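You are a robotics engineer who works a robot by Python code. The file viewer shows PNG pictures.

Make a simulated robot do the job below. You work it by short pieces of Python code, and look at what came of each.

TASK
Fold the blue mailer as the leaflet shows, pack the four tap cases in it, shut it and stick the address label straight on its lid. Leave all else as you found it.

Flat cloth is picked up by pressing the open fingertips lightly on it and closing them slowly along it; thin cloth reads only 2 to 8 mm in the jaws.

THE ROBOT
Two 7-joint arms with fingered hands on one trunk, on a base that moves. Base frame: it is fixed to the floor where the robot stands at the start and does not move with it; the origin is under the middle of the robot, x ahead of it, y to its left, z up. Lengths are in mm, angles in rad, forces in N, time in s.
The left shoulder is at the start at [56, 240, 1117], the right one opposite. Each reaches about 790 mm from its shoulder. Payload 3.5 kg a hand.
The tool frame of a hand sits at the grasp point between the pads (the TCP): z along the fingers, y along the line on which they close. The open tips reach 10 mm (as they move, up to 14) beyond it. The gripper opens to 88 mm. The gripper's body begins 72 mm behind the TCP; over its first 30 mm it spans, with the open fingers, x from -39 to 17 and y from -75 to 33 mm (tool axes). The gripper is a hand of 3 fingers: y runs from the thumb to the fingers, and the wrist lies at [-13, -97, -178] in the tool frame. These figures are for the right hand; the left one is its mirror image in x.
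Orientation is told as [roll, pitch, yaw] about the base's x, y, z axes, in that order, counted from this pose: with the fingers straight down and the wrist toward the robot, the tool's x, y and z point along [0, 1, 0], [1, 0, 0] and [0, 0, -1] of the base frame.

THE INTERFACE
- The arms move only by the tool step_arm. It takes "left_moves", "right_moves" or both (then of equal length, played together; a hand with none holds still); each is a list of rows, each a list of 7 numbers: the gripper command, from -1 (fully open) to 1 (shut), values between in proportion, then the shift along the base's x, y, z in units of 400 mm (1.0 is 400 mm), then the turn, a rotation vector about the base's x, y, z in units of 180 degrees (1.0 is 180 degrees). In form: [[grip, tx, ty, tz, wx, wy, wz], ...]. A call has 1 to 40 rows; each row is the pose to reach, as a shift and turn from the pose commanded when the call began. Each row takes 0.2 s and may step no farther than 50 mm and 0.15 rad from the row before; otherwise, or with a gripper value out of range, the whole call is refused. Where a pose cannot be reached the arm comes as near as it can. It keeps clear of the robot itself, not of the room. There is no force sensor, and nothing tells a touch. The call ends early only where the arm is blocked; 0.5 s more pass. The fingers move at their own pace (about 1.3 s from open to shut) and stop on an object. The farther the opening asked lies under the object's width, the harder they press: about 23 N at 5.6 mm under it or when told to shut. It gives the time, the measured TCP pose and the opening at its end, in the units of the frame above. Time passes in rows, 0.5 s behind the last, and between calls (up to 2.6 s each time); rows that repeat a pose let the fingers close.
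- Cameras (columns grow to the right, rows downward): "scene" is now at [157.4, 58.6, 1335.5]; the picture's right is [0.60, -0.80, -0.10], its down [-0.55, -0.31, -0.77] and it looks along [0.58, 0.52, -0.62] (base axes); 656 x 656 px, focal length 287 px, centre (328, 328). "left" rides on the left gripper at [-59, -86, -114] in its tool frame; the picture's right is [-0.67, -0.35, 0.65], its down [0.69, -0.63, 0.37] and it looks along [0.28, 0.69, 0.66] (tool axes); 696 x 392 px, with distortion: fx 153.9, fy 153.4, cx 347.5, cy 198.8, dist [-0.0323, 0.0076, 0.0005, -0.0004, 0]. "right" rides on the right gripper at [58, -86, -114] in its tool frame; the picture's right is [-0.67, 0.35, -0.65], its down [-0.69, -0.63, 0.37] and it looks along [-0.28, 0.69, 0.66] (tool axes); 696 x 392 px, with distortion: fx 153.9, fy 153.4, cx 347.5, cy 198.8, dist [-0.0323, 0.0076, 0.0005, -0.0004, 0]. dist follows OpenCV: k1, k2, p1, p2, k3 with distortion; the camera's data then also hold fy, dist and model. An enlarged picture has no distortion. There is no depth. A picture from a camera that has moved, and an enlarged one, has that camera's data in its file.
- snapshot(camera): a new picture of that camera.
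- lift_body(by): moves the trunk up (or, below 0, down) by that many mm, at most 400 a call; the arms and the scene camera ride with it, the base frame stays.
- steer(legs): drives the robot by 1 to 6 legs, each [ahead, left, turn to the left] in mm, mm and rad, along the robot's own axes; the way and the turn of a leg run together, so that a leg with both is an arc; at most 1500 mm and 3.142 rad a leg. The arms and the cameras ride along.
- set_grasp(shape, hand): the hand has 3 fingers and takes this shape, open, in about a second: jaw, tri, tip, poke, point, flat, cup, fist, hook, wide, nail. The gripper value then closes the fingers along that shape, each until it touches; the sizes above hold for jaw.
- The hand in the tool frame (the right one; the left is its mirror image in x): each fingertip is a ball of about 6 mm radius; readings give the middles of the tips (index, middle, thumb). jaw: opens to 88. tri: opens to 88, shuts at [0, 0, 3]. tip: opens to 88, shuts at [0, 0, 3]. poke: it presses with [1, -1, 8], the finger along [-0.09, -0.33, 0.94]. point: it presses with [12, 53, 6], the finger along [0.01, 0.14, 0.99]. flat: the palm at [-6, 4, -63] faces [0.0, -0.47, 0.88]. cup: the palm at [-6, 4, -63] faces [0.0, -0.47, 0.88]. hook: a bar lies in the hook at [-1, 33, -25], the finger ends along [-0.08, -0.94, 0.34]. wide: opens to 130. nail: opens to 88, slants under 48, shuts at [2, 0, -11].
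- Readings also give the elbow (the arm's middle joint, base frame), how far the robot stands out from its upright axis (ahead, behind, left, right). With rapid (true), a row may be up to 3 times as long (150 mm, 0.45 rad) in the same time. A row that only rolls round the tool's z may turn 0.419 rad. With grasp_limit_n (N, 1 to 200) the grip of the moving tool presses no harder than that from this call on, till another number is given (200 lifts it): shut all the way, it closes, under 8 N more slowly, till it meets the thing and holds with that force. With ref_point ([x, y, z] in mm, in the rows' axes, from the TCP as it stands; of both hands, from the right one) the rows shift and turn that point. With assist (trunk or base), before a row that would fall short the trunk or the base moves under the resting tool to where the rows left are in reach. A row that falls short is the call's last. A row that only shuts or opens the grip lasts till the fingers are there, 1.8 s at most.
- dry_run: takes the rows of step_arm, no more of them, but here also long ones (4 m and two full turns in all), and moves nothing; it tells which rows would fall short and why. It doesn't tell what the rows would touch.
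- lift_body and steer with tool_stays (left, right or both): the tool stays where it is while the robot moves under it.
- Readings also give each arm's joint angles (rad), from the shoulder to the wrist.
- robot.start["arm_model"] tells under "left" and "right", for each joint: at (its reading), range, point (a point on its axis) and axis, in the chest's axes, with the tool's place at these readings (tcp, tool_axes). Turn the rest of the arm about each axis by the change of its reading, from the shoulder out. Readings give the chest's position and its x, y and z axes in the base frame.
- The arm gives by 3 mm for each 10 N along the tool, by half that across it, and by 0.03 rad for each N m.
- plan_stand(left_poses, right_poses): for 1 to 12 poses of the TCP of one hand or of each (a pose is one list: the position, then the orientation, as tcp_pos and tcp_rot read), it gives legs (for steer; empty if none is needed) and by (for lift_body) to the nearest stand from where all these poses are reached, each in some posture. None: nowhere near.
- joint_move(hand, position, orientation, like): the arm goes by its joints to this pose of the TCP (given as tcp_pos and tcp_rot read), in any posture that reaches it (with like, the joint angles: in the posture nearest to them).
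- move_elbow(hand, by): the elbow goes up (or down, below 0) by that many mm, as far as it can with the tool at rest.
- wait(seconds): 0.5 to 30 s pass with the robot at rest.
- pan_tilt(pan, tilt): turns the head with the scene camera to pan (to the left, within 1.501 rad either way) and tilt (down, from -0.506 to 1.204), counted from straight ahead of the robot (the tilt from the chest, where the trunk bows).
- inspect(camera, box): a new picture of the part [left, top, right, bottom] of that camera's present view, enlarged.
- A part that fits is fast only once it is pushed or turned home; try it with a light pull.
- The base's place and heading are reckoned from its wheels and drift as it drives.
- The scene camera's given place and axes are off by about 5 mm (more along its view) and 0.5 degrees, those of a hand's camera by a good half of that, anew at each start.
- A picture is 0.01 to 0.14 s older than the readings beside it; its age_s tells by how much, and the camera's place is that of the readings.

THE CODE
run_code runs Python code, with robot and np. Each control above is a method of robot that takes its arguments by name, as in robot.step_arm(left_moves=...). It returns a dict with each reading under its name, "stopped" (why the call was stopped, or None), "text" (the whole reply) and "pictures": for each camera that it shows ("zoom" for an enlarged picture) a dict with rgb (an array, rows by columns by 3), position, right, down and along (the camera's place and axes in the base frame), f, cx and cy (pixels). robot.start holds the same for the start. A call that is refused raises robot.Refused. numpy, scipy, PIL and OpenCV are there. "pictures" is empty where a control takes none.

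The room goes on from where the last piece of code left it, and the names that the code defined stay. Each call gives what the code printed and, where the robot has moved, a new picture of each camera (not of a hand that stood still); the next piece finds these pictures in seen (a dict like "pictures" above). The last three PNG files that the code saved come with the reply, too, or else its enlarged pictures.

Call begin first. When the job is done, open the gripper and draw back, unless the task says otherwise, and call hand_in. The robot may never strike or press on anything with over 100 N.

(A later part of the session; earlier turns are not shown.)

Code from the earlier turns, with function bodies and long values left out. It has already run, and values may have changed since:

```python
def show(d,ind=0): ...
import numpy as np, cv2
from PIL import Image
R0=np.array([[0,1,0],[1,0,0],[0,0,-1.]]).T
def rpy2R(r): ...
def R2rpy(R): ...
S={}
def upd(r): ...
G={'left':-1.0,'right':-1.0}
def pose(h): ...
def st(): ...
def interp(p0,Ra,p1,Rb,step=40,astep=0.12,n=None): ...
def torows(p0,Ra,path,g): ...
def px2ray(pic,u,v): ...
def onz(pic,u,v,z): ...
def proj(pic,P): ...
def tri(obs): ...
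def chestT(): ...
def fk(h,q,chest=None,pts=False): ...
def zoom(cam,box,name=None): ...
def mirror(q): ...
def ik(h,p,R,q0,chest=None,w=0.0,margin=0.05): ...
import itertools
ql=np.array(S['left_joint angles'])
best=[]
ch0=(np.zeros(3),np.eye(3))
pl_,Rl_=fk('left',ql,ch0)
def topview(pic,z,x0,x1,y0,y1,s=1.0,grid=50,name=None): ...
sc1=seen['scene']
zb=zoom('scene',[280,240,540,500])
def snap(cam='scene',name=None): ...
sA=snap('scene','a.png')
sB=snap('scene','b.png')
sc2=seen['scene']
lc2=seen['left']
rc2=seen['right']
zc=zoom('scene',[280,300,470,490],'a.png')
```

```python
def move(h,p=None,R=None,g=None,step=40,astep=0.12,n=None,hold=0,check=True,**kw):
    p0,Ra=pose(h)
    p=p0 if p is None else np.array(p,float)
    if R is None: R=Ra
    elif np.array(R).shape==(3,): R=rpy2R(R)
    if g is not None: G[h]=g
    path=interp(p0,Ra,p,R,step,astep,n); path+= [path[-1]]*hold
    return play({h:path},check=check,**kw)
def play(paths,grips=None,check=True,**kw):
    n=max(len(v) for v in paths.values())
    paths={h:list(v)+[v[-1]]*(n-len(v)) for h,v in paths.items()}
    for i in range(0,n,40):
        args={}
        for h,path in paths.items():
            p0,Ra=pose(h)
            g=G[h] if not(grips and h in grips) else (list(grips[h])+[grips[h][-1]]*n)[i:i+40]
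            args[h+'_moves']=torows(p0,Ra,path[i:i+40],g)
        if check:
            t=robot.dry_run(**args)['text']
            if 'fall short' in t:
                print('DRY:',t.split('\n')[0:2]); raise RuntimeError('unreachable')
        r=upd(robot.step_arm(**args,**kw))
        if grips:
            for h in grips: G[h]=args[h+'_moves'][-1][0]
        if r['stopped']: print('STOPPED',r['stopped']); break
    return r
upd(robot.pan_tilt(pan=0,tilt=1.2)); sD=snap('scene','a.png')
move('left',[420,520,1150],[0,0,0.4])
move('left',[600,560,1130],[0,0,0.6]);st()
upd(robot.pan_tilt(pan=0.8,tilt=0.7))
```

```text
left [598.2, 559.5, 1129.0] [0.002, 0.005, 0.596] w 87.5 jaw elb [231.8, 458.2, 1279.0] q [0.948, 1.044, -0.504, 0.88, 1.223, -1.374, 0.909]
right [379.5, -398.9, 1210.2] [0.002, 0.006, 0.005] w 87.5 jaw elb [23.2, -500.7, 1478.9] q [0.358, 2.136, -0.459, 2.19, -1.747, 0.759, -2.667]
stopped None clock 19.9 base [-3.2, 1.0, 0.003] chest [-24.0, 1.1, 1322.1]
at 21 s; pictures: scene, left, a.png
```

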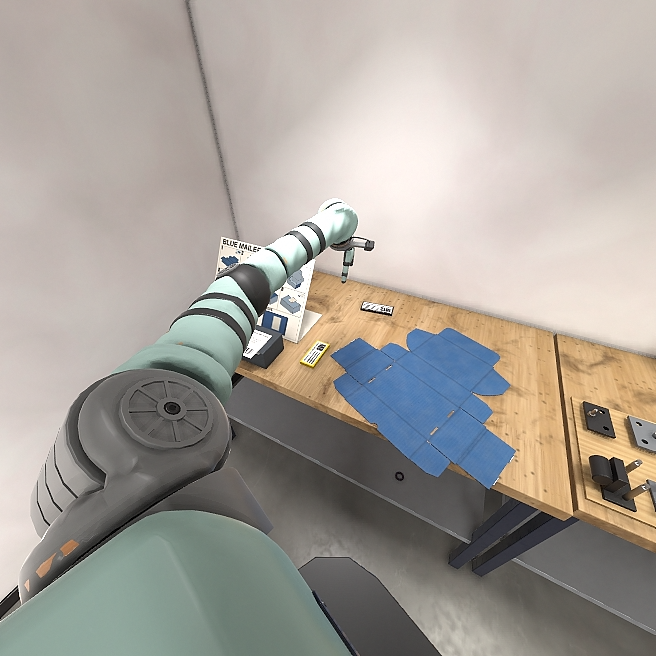

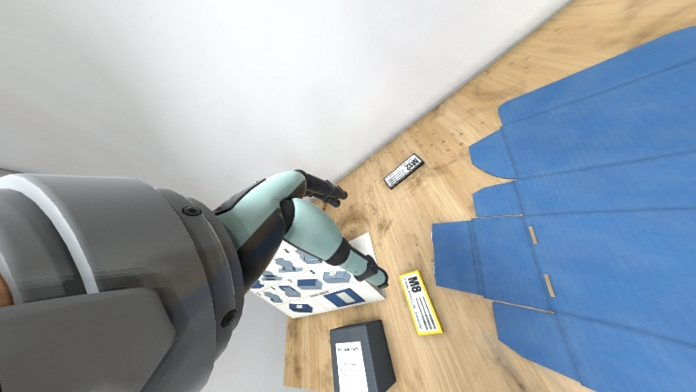

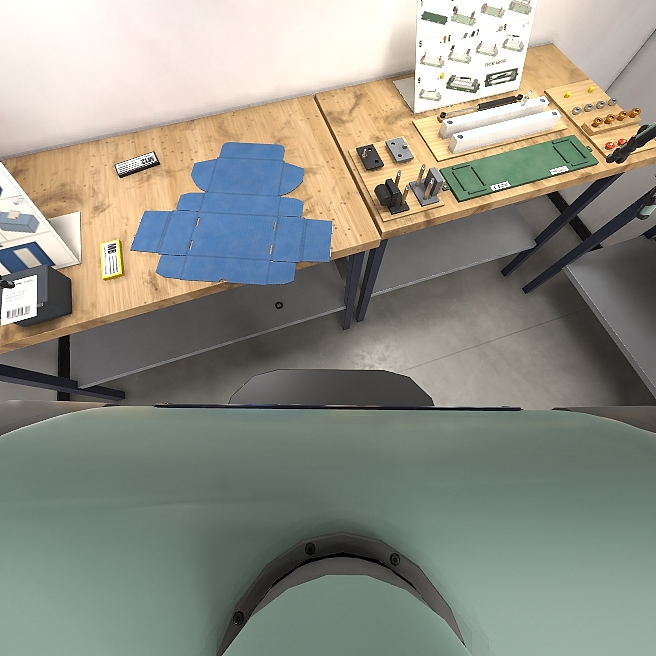

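```python
for pos,rp in (([600,620,1150],[0,0,1.5]),([580,620,1150],[0,0,1.3]),([560,620,1150],[0,0,1.1])):
    try:
        move('left',pos,rp);st();break
    except RuntimeError: pass
```

```text
DRY: ['left hand would fall short: row 6, 7, 8 (row 6: the arm is stretched; short by 4.0 mm and 0.052 rad; no clear posture reaches the last pose from here; it does with the base 100.0 mm ahead and 0.0 to the left; it does with the tool turned by [0.349, -0.401, 0.0] rad about the base axes; with assist the robot looks for a place from which the rows are in reach)', 'left fingertips at the last pose, as now bent (base frame): [[607.0, 668.0, 1149.0], [593.0, 670.0, 1148.0], [596.0, 570.0, 1150.0]]']
left [580.2, 620.1, 1151.1] [0.003, 0.002, 1.302] w 87.5 jaw elb [278.2, 409.6, 1317.2] q [1.215, 0.918, -0.59, 0.41, 0.963, -1.553, 1.463]
right [380.4, -401.0, 1210.3] [0.002, 0.006, 0.005] w 87.5 jaw elb [21.5, -498.9, 1477.2] q [0.356, 2.133, -0.456, 2.187, -1.751, 0.763, -2.669]
stopped None clock 23.6 base [-3.3, 1.0, 0.003] chest [-23.6, 1.0, 1322.1]
at 24 s; pictures: scene, left
```

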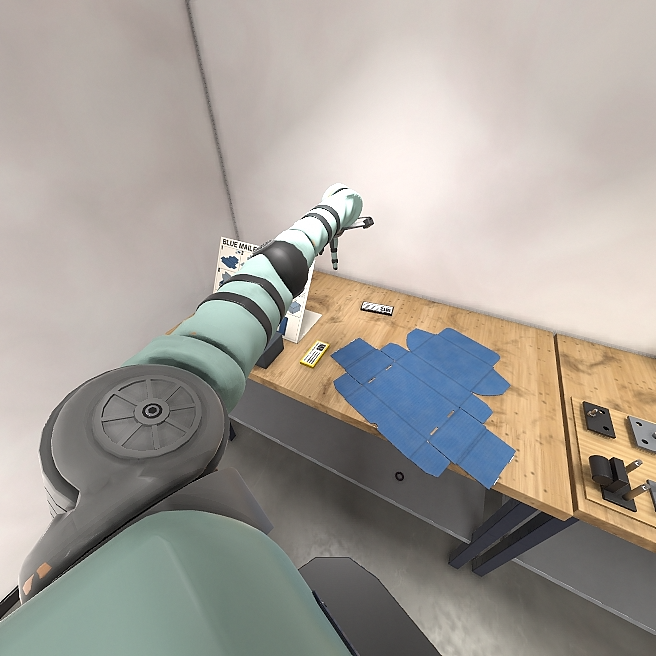

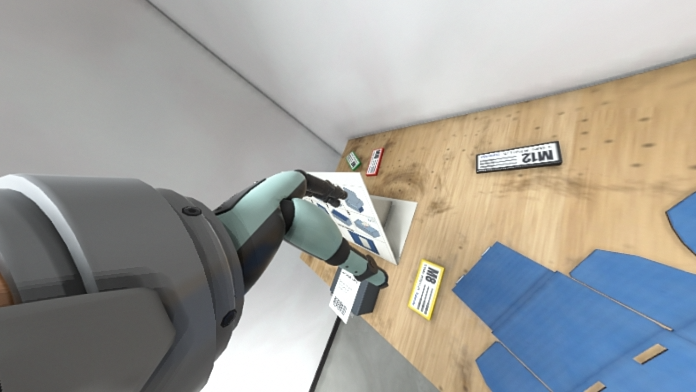

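```python
lc3=seen['left']
z=zoom('left',[320,125,430,225],'a.png')
for n,(u,v) in dict(green=(353,160),red=(375,161),black=(518,156),yellow=(427,288)).items(): print(n,onz(lc3,u,v,842).round())
topview(lc3,830,150,1050,400,1350,1.0,100,'b.png')
```

```text
green [ 715. 1123.  842.]
red [747. 991. 842.]
black [868. 613. 842.]
yellow [514. 600. 842.]
at 24 s; pictures: a.png, b.png
```

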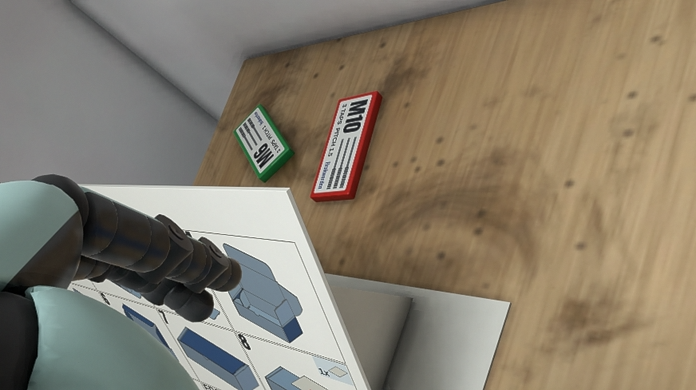

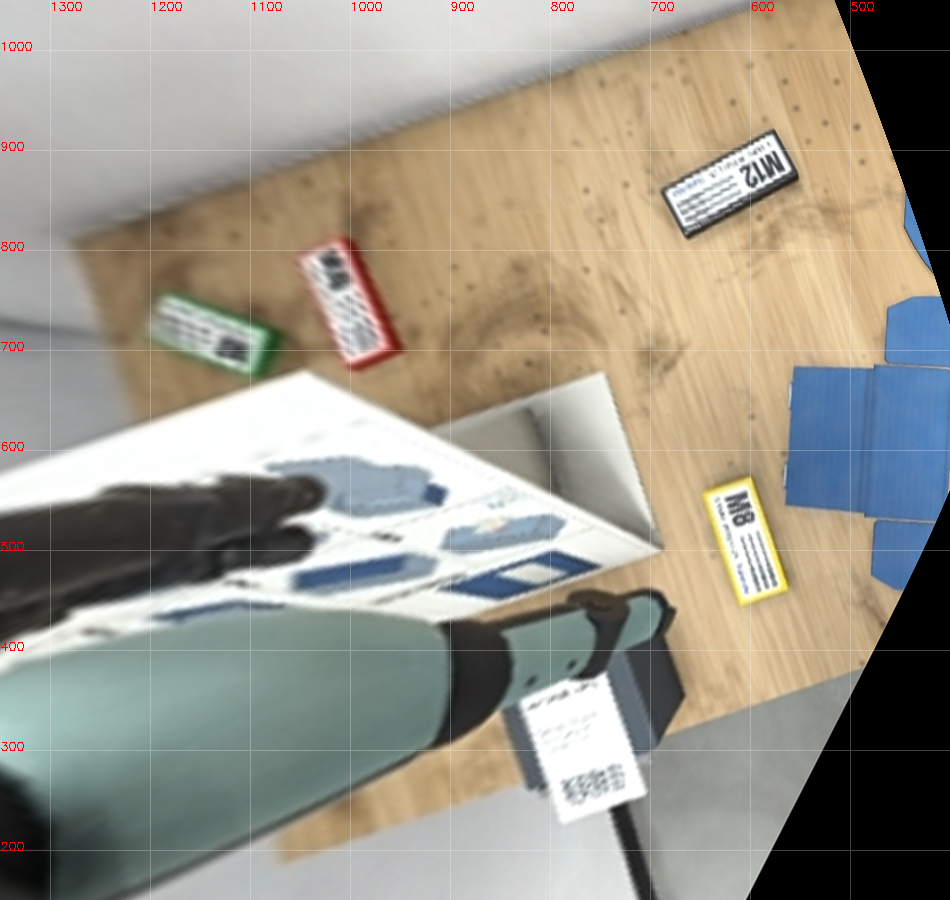

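```python
move('left',[420,450,1150],[0,0,0.0])
upd(robot.steer(legs=[[-10,40,0.309]]));st();print(S['stands out'])
upd(robot.pan_tilt(pan=0.0,tilt=0.85))
```

```text
left [245.5, 593.3, 1149.4] [-0.002, -0.003, 0.308] w 87.5 jaw elb [-136.8, 567.2, 1313.6] q [0.017, 1.524, 0.03, 1.95, 1.604, -1.204, 0.785]
right [465.8, -227.6, 1210.8] [-0.001, 0.006, 0.31] w 87.5 jaw elb [157.3, -434.0, 1478.0] q [0.34, 2.114, -0.449, 2.187, -1.777, 0.768, -2.655]
stopped None clock 28.4 base [-15.5, 40.0, 0.308] chest [-42.8, 31.5, 1327.3]
[481.0, 260.0, 605.0, 577.0]
at 30 s; pictures: scene, right, left
```

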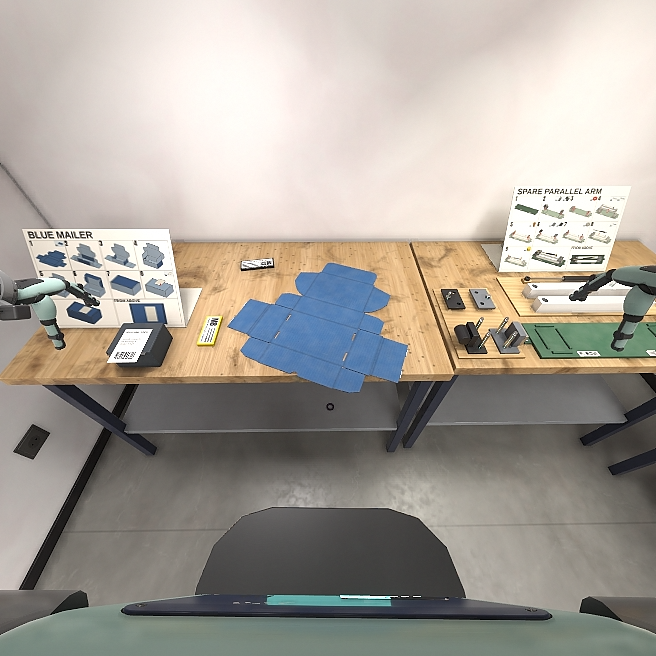

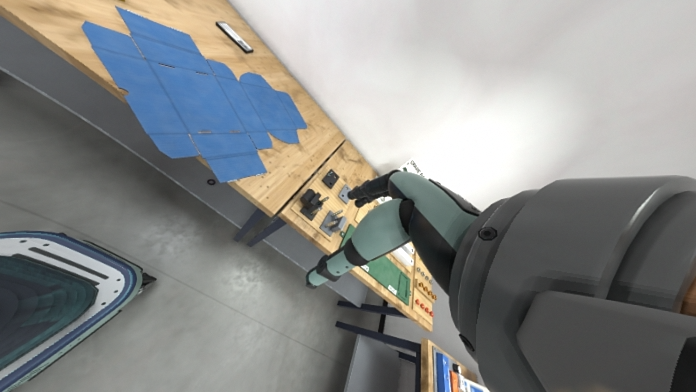

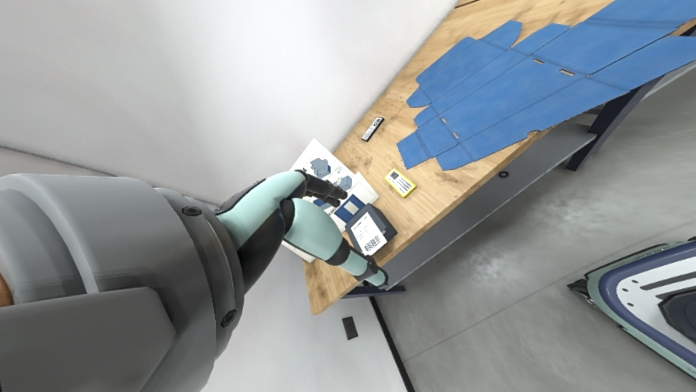

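```python
p=seen['scene']
a=onz(p,20,379,829);b=onz(p,445,374.5,829);print(a,b,np.arctan2(-(a-b)[0],(a-b)[1]))
lib='''
import numpy as np, cv2
from scipy.spatial.transform import Rotation as Rot
from scipy.optimize import least_squares
from PIL import Image
TH=0.312
def Rz(a): return Rot.from_euler('z',a).as_matrix()
def Ry(a): return Rot.from_euler('y',a).as_matrix()
def Rx(a): return Rot.from_euler('x',a).as_matrix()
A=lambda *x: np.array(x,float)
D=np.deg2rad
def W(pic):
    if pic.get('isW'): return pic
    q=dict(pic);M=Rz(-TH)
    for k in('position','right','down','along'): q[k]=M@np.array(pic[k],float)
    q['isW']=True
    return q
def pose(h):
    M=Rz(-TH); return M@np.array(S[h+'_tcp_pos'],float), M@rpy2R(S[h+'_tcp_rot'])
def tips(h):
    p,R=pose(h); return np.array(S[h+'_fingertips'])@R.T+p
def chestT():
    M=Rz(-TH); return M@np.array(S['chest position'],float), M@np.array(S['chest axes'],float).T
def st(hs=('left','right')):
    for h in hs:
        p,R=pose(h)
        print(h,p.round(1),np.rad2deg(R2rpy(R)).round(1),'w',S[h+'_width'],S[h+'_shape'],'elb',(Rz(-TH)@np.array(S[h+'_elbow'])).round(),'q',np.round(S[h+'_joint angles'],2))
        print('   tips',tips(h).round(1).tolist())
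    b=S['robot x, y, heading'];print('stopped',S.get('stopped'),'t',S['clock'],'base',(Rz(-TH)@A(b[0],b[1],0))[:2].round(),round(b[2]-TH,3),'chest',chestT()[0].round())
def torows(p0,Ra,path,g):
    rows=[];M=Rz(TH)
    for i,(p,R) in enumerate(path):
        gi=g[i] if hasattr(g,'__len__') else g
        rv=M@Rot.from_matrix(R@Ra.T).as_rotvec()/np.pi
        rows.append([float(np.clip(gi,-1,1))]+list(map(float,M@(p-p0)/400))+list(map(float,rv)))
    return rows
def snap(cam='scene',name=None):
    p=W(robot.snapshot(camera=cam)['pictures'][cam])
    if name: Image.fromarray(p['rgb']).save(name)
    return p
def zoom(cam,box,name=None):
    p=W(robot.inspect(camera=cam,box=[int(b) for b in box])['pictures']['zoom'])
    if name: Image.fromarray(p['rgb']).save(name)
    return p
def jmove(h,p,R,like=None):
    if np.array(R).shape==(3,): R=rpy2R(R)
    M=Rz(TH);kw={} if like is None else dict(like=[float(x) for x in like])
    return upd(robot.joint_move(hand=h,position=(M@np.array(p,float)).tolist(),orientation=R2rpy(M@R).tolist(),**kw))
'''
open('lib.py','w').write(lib);exec(lib)
upd(robot.lift_body(by=-150));st();print(S['trunk travel left (down, up)'],S['chest axes'])
upd(robot.pan_tilt(pan=0.0,tilt=0.7))
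s3=snap();topview(s3,830,400,1200,-400,1000,0.9,100,'a.png')
```

```text
[ 193.93144158 1008.20082687  829.        ] [ 566.31694995 -125.77501665  829.        ] 0.317294324373778
left [ 415.8  487.2 1000.5] [-0.  -0.1 -0.2] w 87.5 jaw elb [  43.  581. 1196.] q [-0.34  1.63  0.4   2.03  1.62 -1.07  0.78]
   tips [[464.8, 481.8, 998.1], [466.6, 496.1, 997.1], [366.3, 488.1, 999.6]]
right [ 372.1 -362.5 1060.4] [-0.1  0.3 -0.1] w 87.5 jaw elb [  23. -428. 1375.] q [ 0.52  2.35 -0.65  2.29 -1.58  0.52 -2.65]
   tips [[421.6, -358.1, 1057.8], [422.2, -371.9, 1056.6], [321.9, -363.3, 1060.5]]
stopped None t 32.3 base [-2. 43.] -0.004 chest [   0.   41. 1175.]
[-251.0, 204.0] [[0.9481, 0.298, -0.1106], [-0.2999, 0.954, -0.0003], [0.1054, 0.0334, 0.9939]]
at 33 s; pictures: scene, right, left, a.png
```

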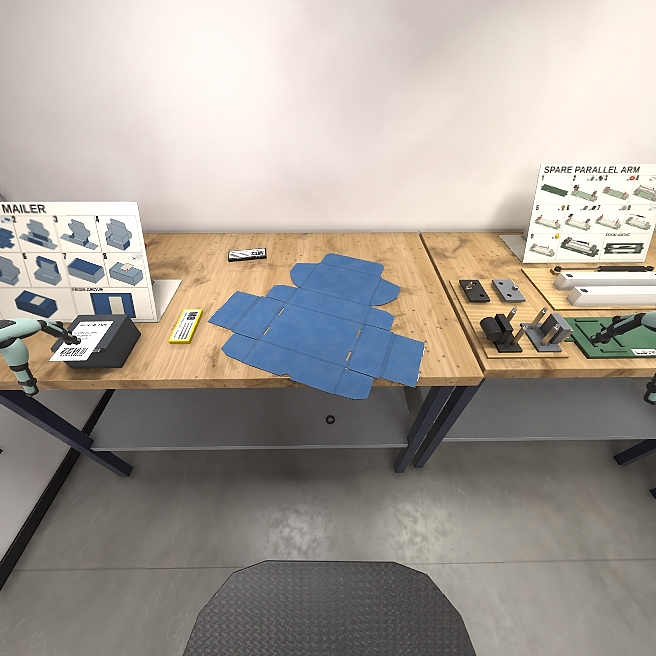

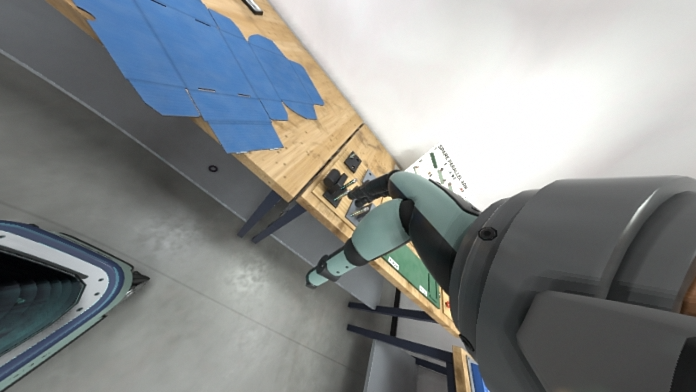

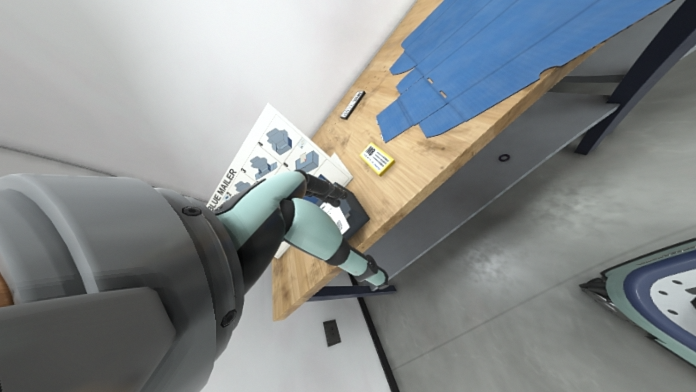

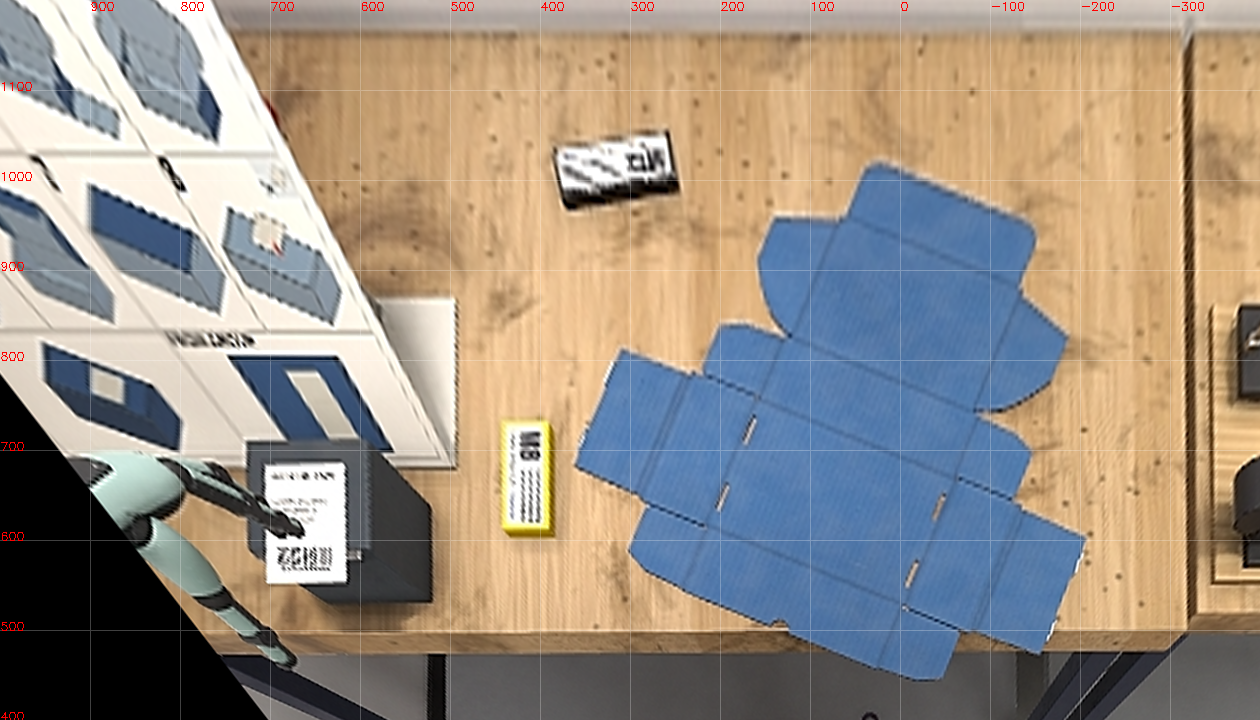

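```python
print(tri([(W(seen['left']),583,287),(W(seen['right']),148,280)]))
q,e,ea=ik('right',A(400,-380,1030),R0,S['left_joint angles']);print(q.round(2),e,ea)
jmove('right',[400,-380,1030],[0,0,0],like=q);st(['right'])
move('right',[440,0,1030],[0,0,D(80)]);st(['right'])
```

```text
(array([   98.52021936,     7.50402854, -1042.2294399 ]), [28.4, 28.4])
[-0.35  1.65  0.5   2.13  1.67 -1.18  0.91] 0.00045665061875527907 1.7144530013801828e-06
right [ 399.8 -380.2 1030. ] [ 0.1 -0.2 -0.1] w 87.5 jaw elb [  33. -500. 1199.] q [-0.36  1.63  0.54  2.13  1.68 -1.21  0.91]
   tips [[449.3, -375.8, 1027.9], [450.0, -389.6, 1026.6], [349.6, -381.0, 1029.6]]
stopped None t 36.8 base [-3. 43.] -0.006 chest [   2.   41. 1173.]
right [4.3950e+02 1.0000e+00 1.0296e+03] [-0.1  0.2 80.2] w 87.5 jaw elb [ 317. -339. 1105.] q [ 1.18  0.77 -0.73  1.9   1.97 -1.58  0.3 ]
   tips [[443.5, 50.6, 1027.1], [457.2, 48.9, 1025.9], [431.9, -48.6, 1029.6]]
stopped None t 40.2 base [-3. 43.] -0.004 chest [   3.   43. 1174.]
at 40 s; pictures: scene, right
```

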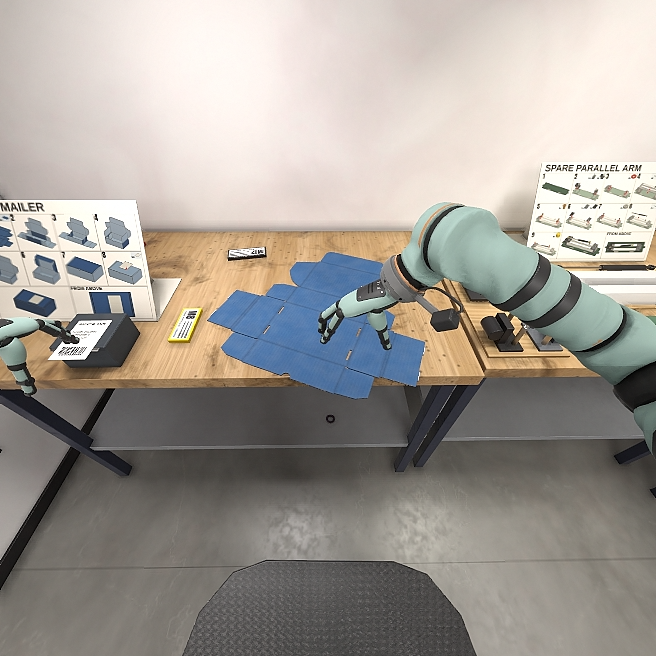

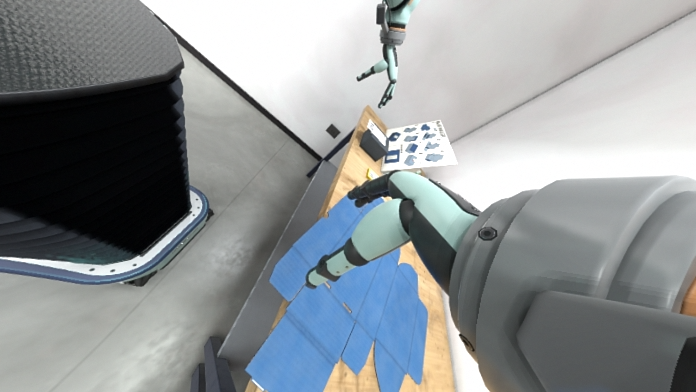

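```python
def planeview(pic,o,ex,ey,x0,x1,y0,y1,s=2.0,grid=20,name=None,label=None):
    # image right = ex, image up = ey
    Wd=int((x1-x0)*s);H=int((y1-y0)*s)
    Yy,Xx=np.meshgrid(y1-np.arange(H)/s,x0+np.arange(Wd)/s,indexing='ij')
    P=np.array(o)[None]+Xx.ravel()[:,None]*np.array(ex)[None]+Yy.ravel()[:,None]*np.array(ey)[None]
    uv=proj(pic,P).astype(np.float32)
    im=np.ascontiguousarray(cv2.remap(pic['rgb'],uv[:,0].reshape(H,Wd)-0.5,uv[:,1].reshape(H,Wd)-0.5,cv2.INTER_CUBIC))
    if grid:
        ov=im.copy()
        xs=range(int(np.ceil(x0/grid)*grid),int(x1),grid);ys=range(int(np.ceil(y0/grid)*grid),int(y1),grid)
        for x in xs: c=int((x-x0)*s);cv2.line(ov,(c,0),(c,H),(255,255,255),1)
        for y in ys: r=int((y1-y)*s);cv2.line(ov,(0,r),(Wd,r),(255,255,255),1)
        im=cv2.addWeighted(ov,0.3,im,0.7,0)
        for x in xs: cv2.putText(im,str(x),(int((x-x0)*s),10),0,0.35,(255,0,0),1)
        for y in ys: cv2.putText(im,str(y),(0,int((y1-y)*s)),0,0.35,(255,0,0),1)
    if label: cv2.putText(im,label,(30,H-8),0,0.6,(255,255,0),2)
    if name: Image.fromarray(im).save(name)
    return im
def zoomat(P,size,name=None,cam='scene',pic=None):
    pic=pic or snap(cam);u,v=proj(pic,P)[0];H,Wd=pic['rgb'].shape[:2]
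    sw=size;sh=size*H/Wd
    u=np.clip(u,sw/2,Wd-sw/2);v=np.clip(v,sh/2,H-sh/2)
    return zoom(cam,[u-sw/2,v-sh/2,u+sw/2,v+sh/2],name)
def grip(h,g,n=1,**kw):
    G[h]=g
    return upd(robot.step_arm(**{h+'_moves':[[g,0,0,0,0,0,0]]*n},**kw))
def shape(h,s):
    G[h]=-1.0;return upd(robot.set_grasp(shape=s,hand=h))
for pit in (35,25,15):
    try:
        move('right',[420,60,1060],Ry(D(pit))@Rz(D(90))@R0);break
    except RuntimeError: pass
st(['right'])
def handshot(label,h='right'):
    p,R=pose(h);z=zoomat(p+R@A(0,-10,-55),190)
    print(label,S[h+'_width'],S[h+'_fingertips'])
    return planeview(z,p,-R[:,1],-R[:,2],-110,110,-25,170,1.9,20,label=label)
ims=[]
for s,gs in (('jaw',(-1,0.3,1)),('nail',(-1,0.3,1)),('poke',(-1,)),('point',(-1,)),('flat',(-1,)),('wide',(-1,)),('tip',(1,)),('hook',(-1,))):
    shape('right',s)
    for g in gs:
        if g>-1: grip('right',g,2)
        ims.append(handshot(f'{s} {g}'))
Image.fromarray(np.vstack([np.hstack(ims[0:3]),np.hstack(ims[3:6])])).save('a.png')
Image.fromarray(np.vstack([np.hstack(ims[6:9]),np.hstack(ims[9:12])])).save('b.png')
shape('right','jaw')
```

```text
right [ 420.7   59.9 1061.3] [35.   0.1 90. ] w 87.5 jaw elb [ 350. -252. 1130.] q [ 1.4   0.53 -0.86  1.33  2.66 -1.84  0.29]
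   tips [[415.7, 109.4, 1061.9], [426.3, 110.0, 1053.1], [421.3, 9.7, 1060.7]]
stopped None t 42.2 base [-3. 43.] -0.004 chest [   3.   43. 1174.]
jaw -1 87.5 [[4.5, 49.5, 2.3], [-9.3, 50.2, 3.5], [-0.9, -50.2, 0.2]]
jaw 0.3 31.8 [[4.8, 21.4, 2.5], [-9.3, 21.1, 2.6], [-0.1, -20.8, 1.7]]
jaw 1 0.0 [[4.6, -0.3, 3.4], [-9.9, -0.9, 2.0], [-1.8, -0.7, 1.0]]
nail -1 77.2 [[1.1, 45.4, 3.3], [-7.4, -3.9, -39.2], [0.5, -43.8, 3.6]]
nail 0.3 30.0 [[0.6, 20.9, -9.5], [-6.0, -2.7, -39.1], [1.2, -21.8, -11.4]]
nail 1 0.1 [[4.1, 2.3, -11.4], [-7.1, -2.5, -40.0], [2.3, -5.6, -12.3]]
poke -1 0.1 [[0.0, 6.8, 3.8], [-7.2, -2.7, -37.2], [9.0, 1.2, -32.5]]
point -1 0.1 [[12.1, 55.0, -0.9], [-8.5, -5.4, -45.1], [15.9, 27.9, -22.8]]
flat -1 80.5 [[9.6, 79.1, -18.5], [-9.2, 81.9, -9.1], [35.5, 47.1, -40.2]]
wide -1 109.1 [[4.5, 68.9, -13.6], [-9.0, 70.5, -10.5], [8.7, -64.0, -6.9]]
tip 1 0.1 [[3.3, 1.0, 3.5], [-7.4, -3.2, -42.4], [-1.2, -4.1, 1.8]]
hook -1 40.0 [[7.2, 30.5, -12.1], [-9.1, 32.5, -7.2], [41.4, 41.0, -34.9]]
at 65 s; pictures: scene, right, a.png, b.png
```

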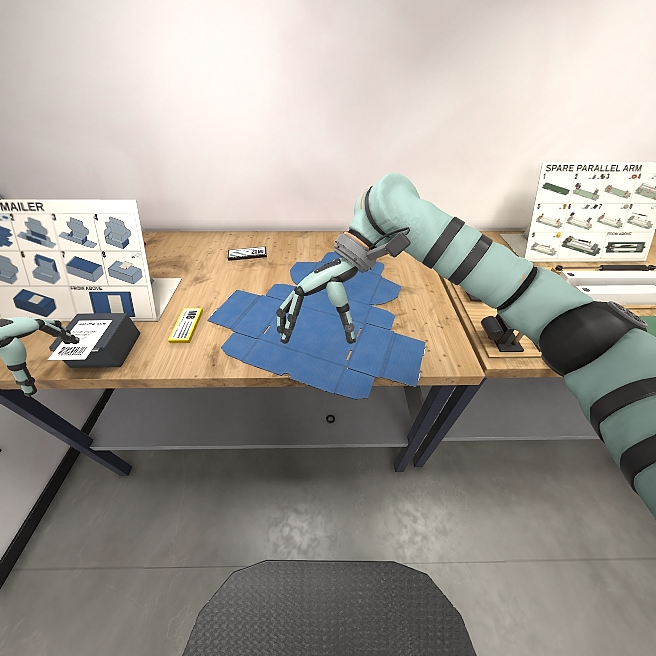

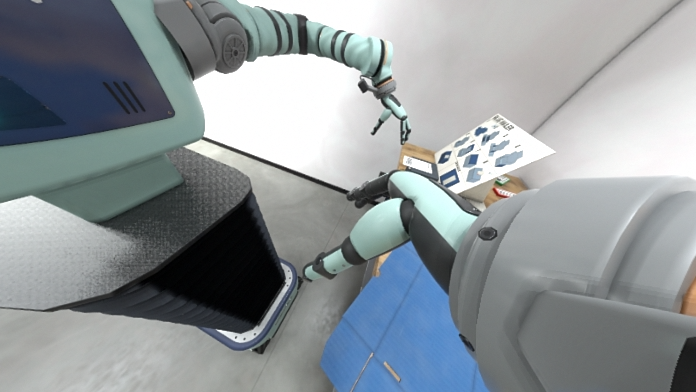

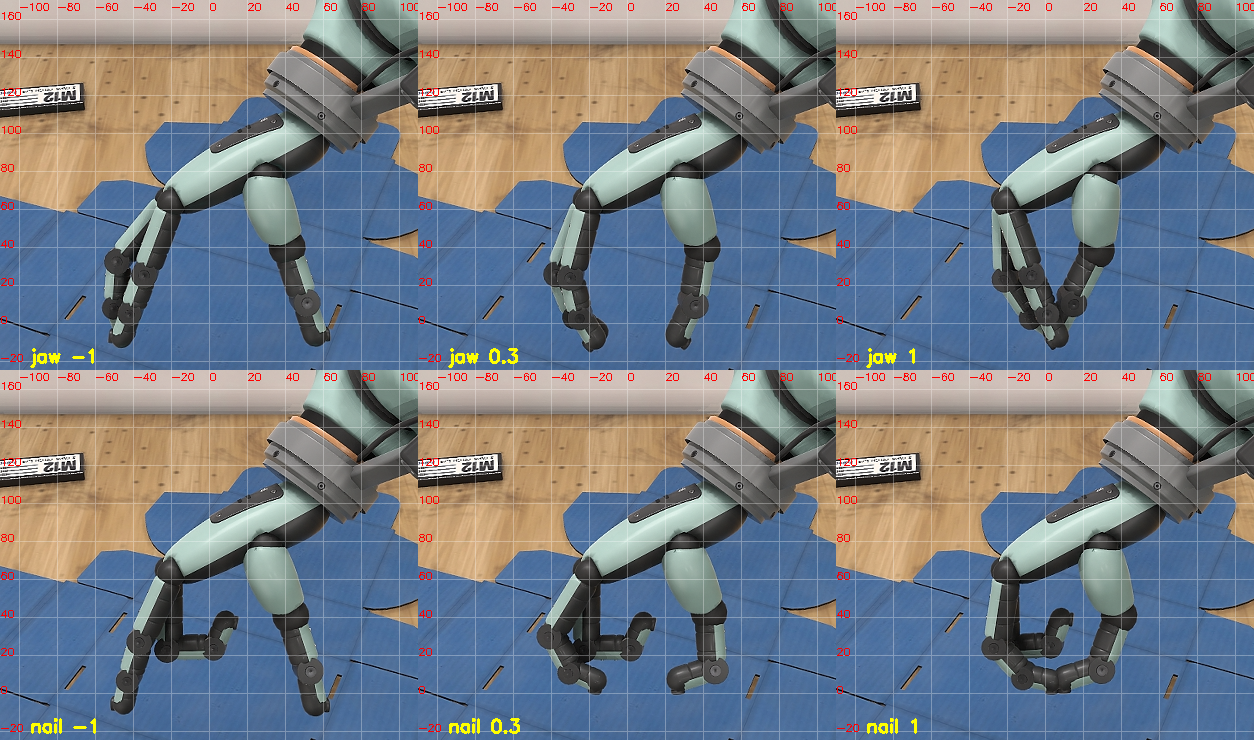

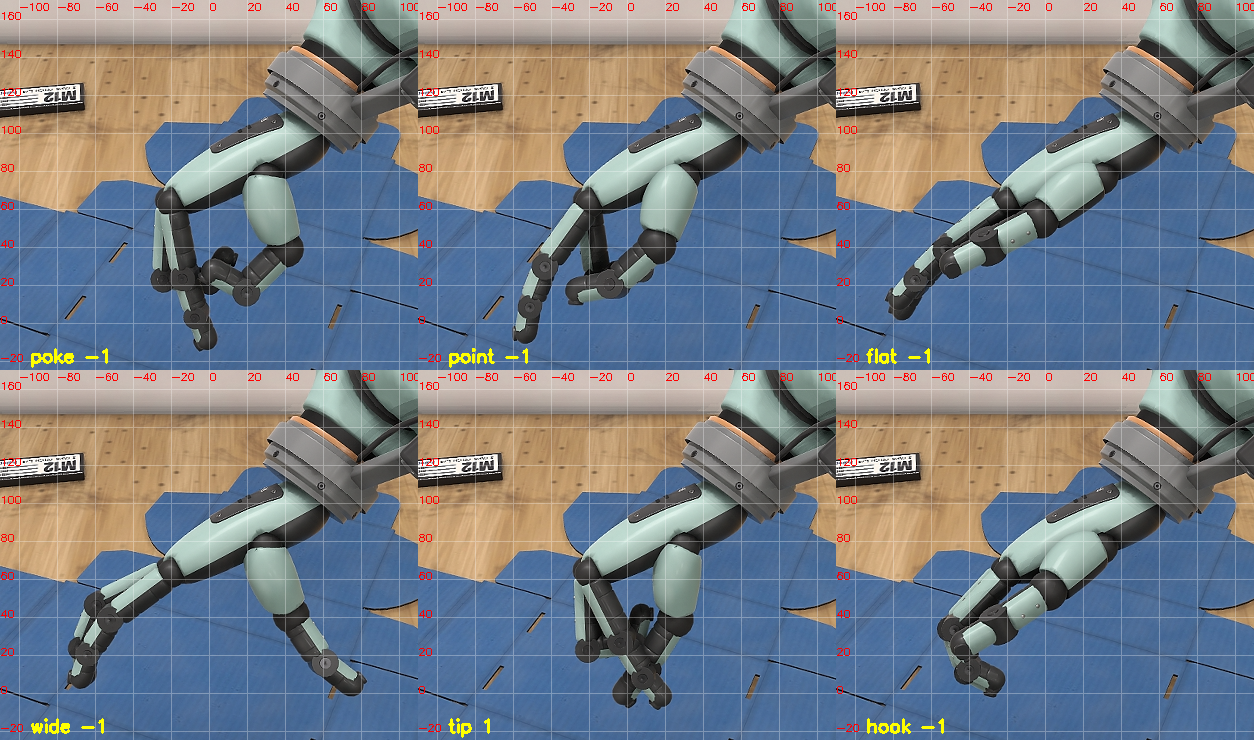

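```python
rc=snap('right');sc=snap('scene')
im=Image.fromarray(rc['rgb']).resize((1392,784),Image.BICUBIC);import PIL.ImageDraw as ID
d=ID.Draw(im)
for uv in ((266,561),(394,562),(232,574),(430,576),(183,655)):
    o,dd=px2ray(sc,*uv)
    pts=[o+dd*(z-o[2])/dd[2] for z in (1100,1050,1000,950,900,850,800,750,700)]
    for P,q in zip(pts,proj(rc,pts)*2):
        d.ellipse([q[0]-2,q[1]-2,q[0]+2,q[1]+2],fill='red');d.text((q[0]+3,q[1]),f'{P[2]:.0f}',fill='yellow')
    print(np.round(pts[::2]).tolist())
im.crop((200,200,800,784)).resize((1200,1168)).save('a.png')
print(onz(rc,262,352,0),onz(rc,300,283,0),onz(rc,296,270,200),onz(rc,255,345,200))
```

```text
[[156.0, 89.0, 1100.0], [164.0, 105.0, 1000.0], [172.0, 122.0, 900.0], [179.0, 138.0, 800.0], [187.0, 155.0, 700.0]]
[[155.0, -8.0, 1100.0], [162.0, -26.0, 1000.0], [169.0, -44.0, 900.0], [177.0, -62.0, 800.0], [184.0, -80.0, 700.0]]
[[149.0, 113.0, 1100.0], [154.0, 138.0, 1000.0], [159.0, 163.0, 900.0], [164.0, 188.0, 800.0], [169.0, 214.0, 700.0]]
[[147.0, -33.0, 1100.0], [151.0, -60.0, 1000.0], [155.0, -87.0, 900.0], [160.0, -114.0, 800.0], [164.0, -142.0, 700.0]]
[[109.0, 135.0, 1100.0], [100.0, 169.0, 1000.0], [91.0, 202.0, 900.0], [82.0, 235.0, 800.0], [73.0, 269.0, 700.0]]
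[ 192.66789864 -148.29054216    0.        ] [190.69489555 219.00536796   0.        ] [172.25527664 230.48758305 200.        ] [ 190.55724937 -119.99218188  200.        ]
at 68 s; pictures: a.png
```

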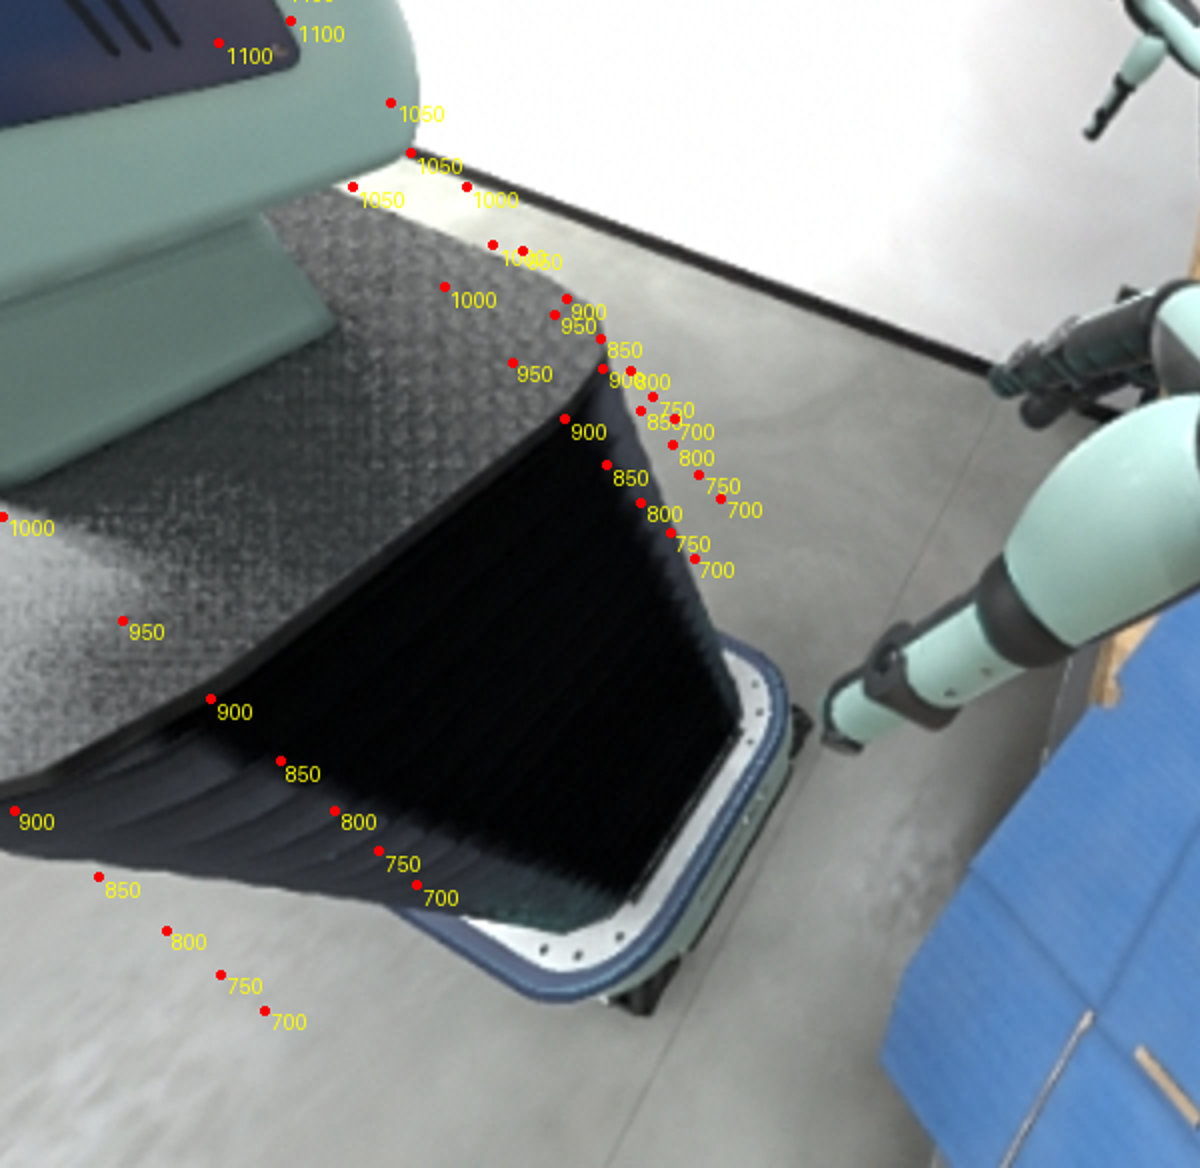

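```python
move('right',[380,-260,1030],[0,0,D(20)])
move('left',[380,350,1030],[0,0,D(-20)])
upd(robot.steer(legs=[[150,20,0.004]]));st();print(S['stands out'])
upd(robot.pan_tilt(pan=0.0,tilt=0.85))
s4=snap()
zb=zoomat([720,70,830],340,pic=s4)
topview(zb,831,420,1050,-240,460,1.6,50,'a.png')
```

```text
left [ 532.4  370.8 1031.5] [  0.2  -0.2 -19.7] w 87.5 jaw elb [ 220.  592. 1238.] q [-0.25  1.8   0.4   2.35  1.69 -1.01  0.85]
   tips [[576.8, 349.4, 1029.2], [583.2, 362.2, 1028.2], [486.1, 388.1, 1030.5]]
right [ 534.1 -239.4 1030.2] [-0.1 -0.1 20.5] w 81.6 jaw elb [ 229. -459. 1283.] q [ 0.54  1.96 -0.46  2.4   1.65 -0.84  0.86]
   tips [[579.6, -217.1, 1027.9], [584.2, -230.4, 1027.7], [486.8, -256.4, 1028.8]]
stopped None t 76.9 base [147.  58.] -0.002 chest [ 154.   62. 1175.]
[452.0, 247.0, 607.0, 596.0]
at 79 s; pictures: scene, right, left, a.png
```

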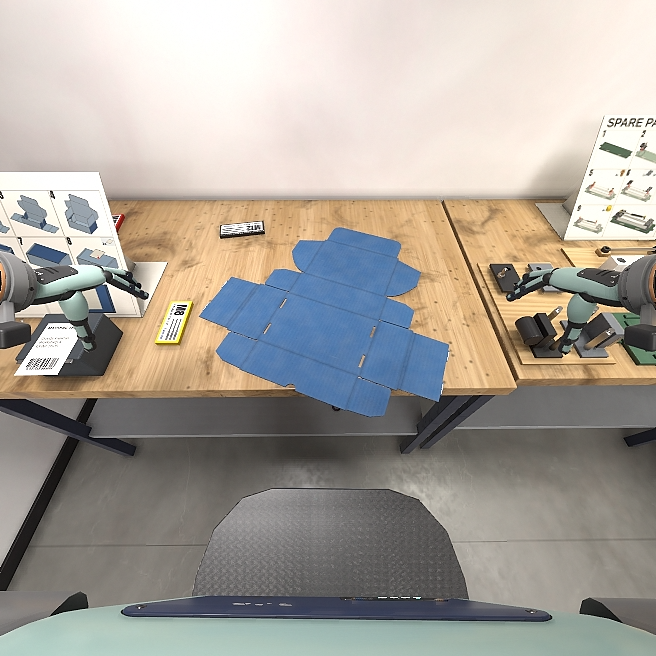

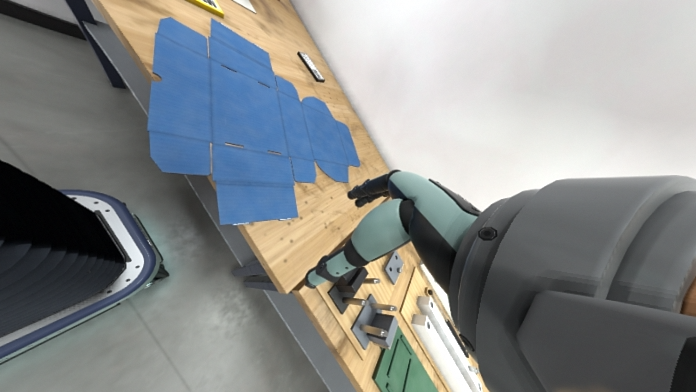

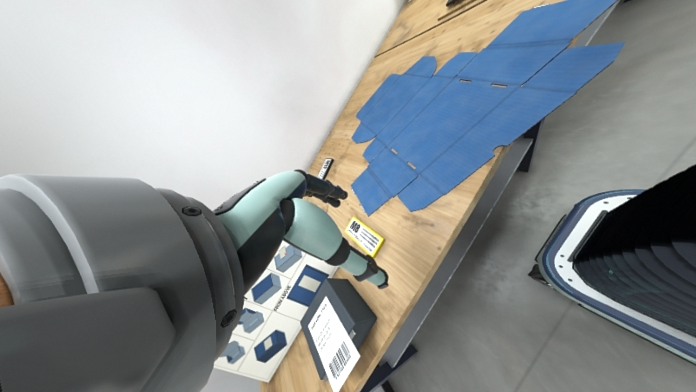

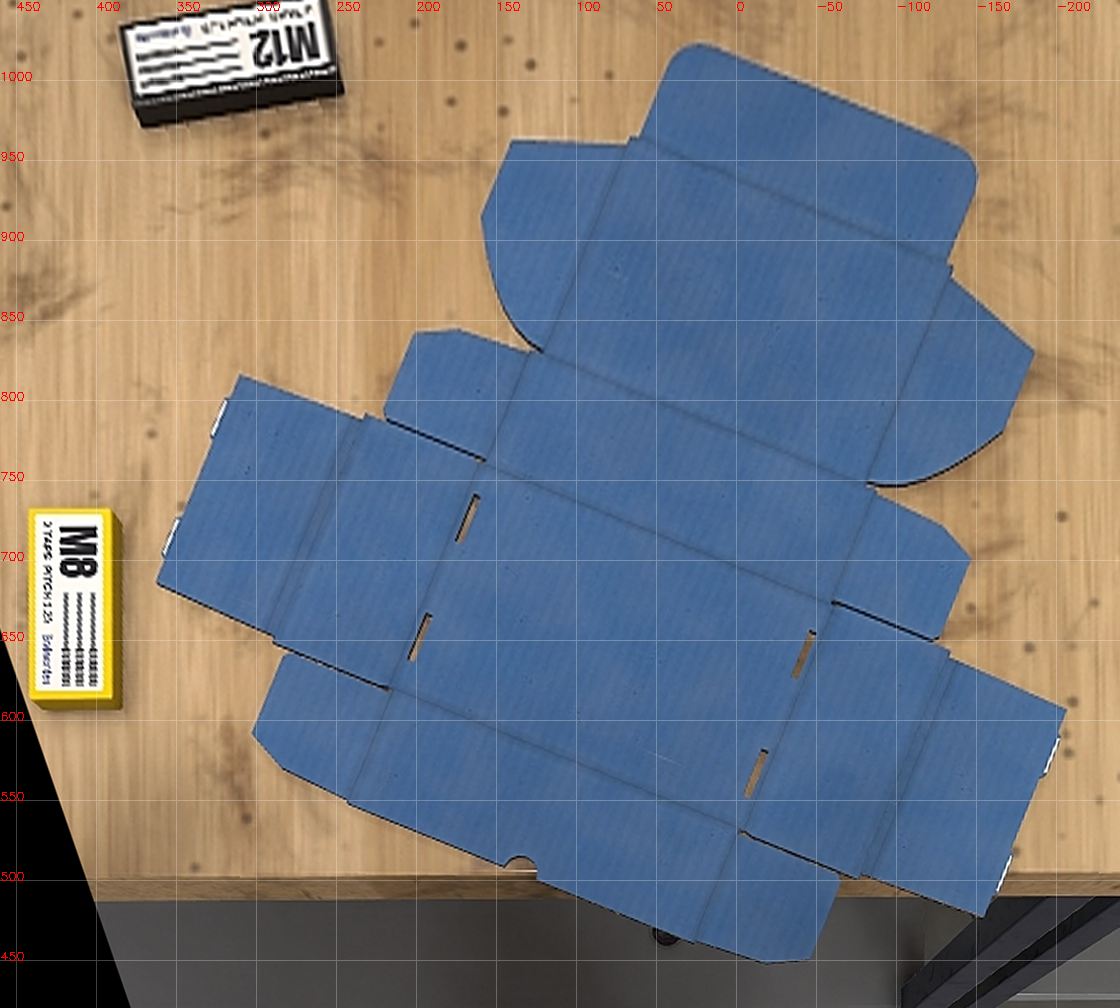

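```python
CAL=[]
def camshots(h,targets):
    p=snap(h)
    for T,size in targets:
        z=zoomat(T,size,cam=h,pic=p);z['cam']=h;CAL.append(z)
for pan,tilt in ((0,0.85),):
    for T in ([600,250,830],[600,-120,830],[900,250,830],[900,-120,830]):
        z=zoomat(T,200);z['cam']='scene';CAL.append(z)
tg=[([600,150,830],260),([750,-50,830],260),([880,200,830],260)]
for pos,rp in (([560,-180,1000],[0,0,0]),([620,-200,980],[0,0,D(35)]),([700,-100,1000],[0,D(-20),D(-20)]),([560,-60,1050],[D(20),D(10),D(10)])):
    try:
        move('right',pos,rp);camshots('right',tg)
    except RuntimeError: pass
move('right',[520,-240,1030],[0,0,D(10)])
for pos,rp in (([560,300,1000],[0,0,0]),([620,320,980],[0,0,D(-35)]),([700,220,1000],[0,D(-20),D(20)]),([560,180,1050],[D(-20),D(10),D(-10)])):
    try:
        move('left',pos,rp);camshots('left',tg)
    except RuntimeError: pass
move('left',[520,350,1030],[0,0,D(-10)])
print(len(CAL))
ims=[topview(c,830,450,1100,-250,480,0.45,0) for c in CAL]
while len(ims)%7: ims.append(ims[0]*0)
Image.fromarray(np.vstack([np.hstack(ims[i:i+7]) for i in range(0,len(ims),7)])).resize((1500,770)).save('a.png')
```

```text
DRY: ['left hand would fall short: row 6, 7, 8, 9 (row 6: joint 1, 2 at its end (1 is at the shoulder); short by 15.0 mm and 0.105 rad; another posture of the arm reaches the last pose; with assist the robot looks for a place from which the rows are in reach)', 'left fingertips at the last pose, as now bent (base frame): [[638.0, 449.0, 1015.0], [630.0, 461.0, 1014.0], [561.0, 396.0, 982.0]]']
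25
at 106 s; pictures: scene, right, left, a.png
```

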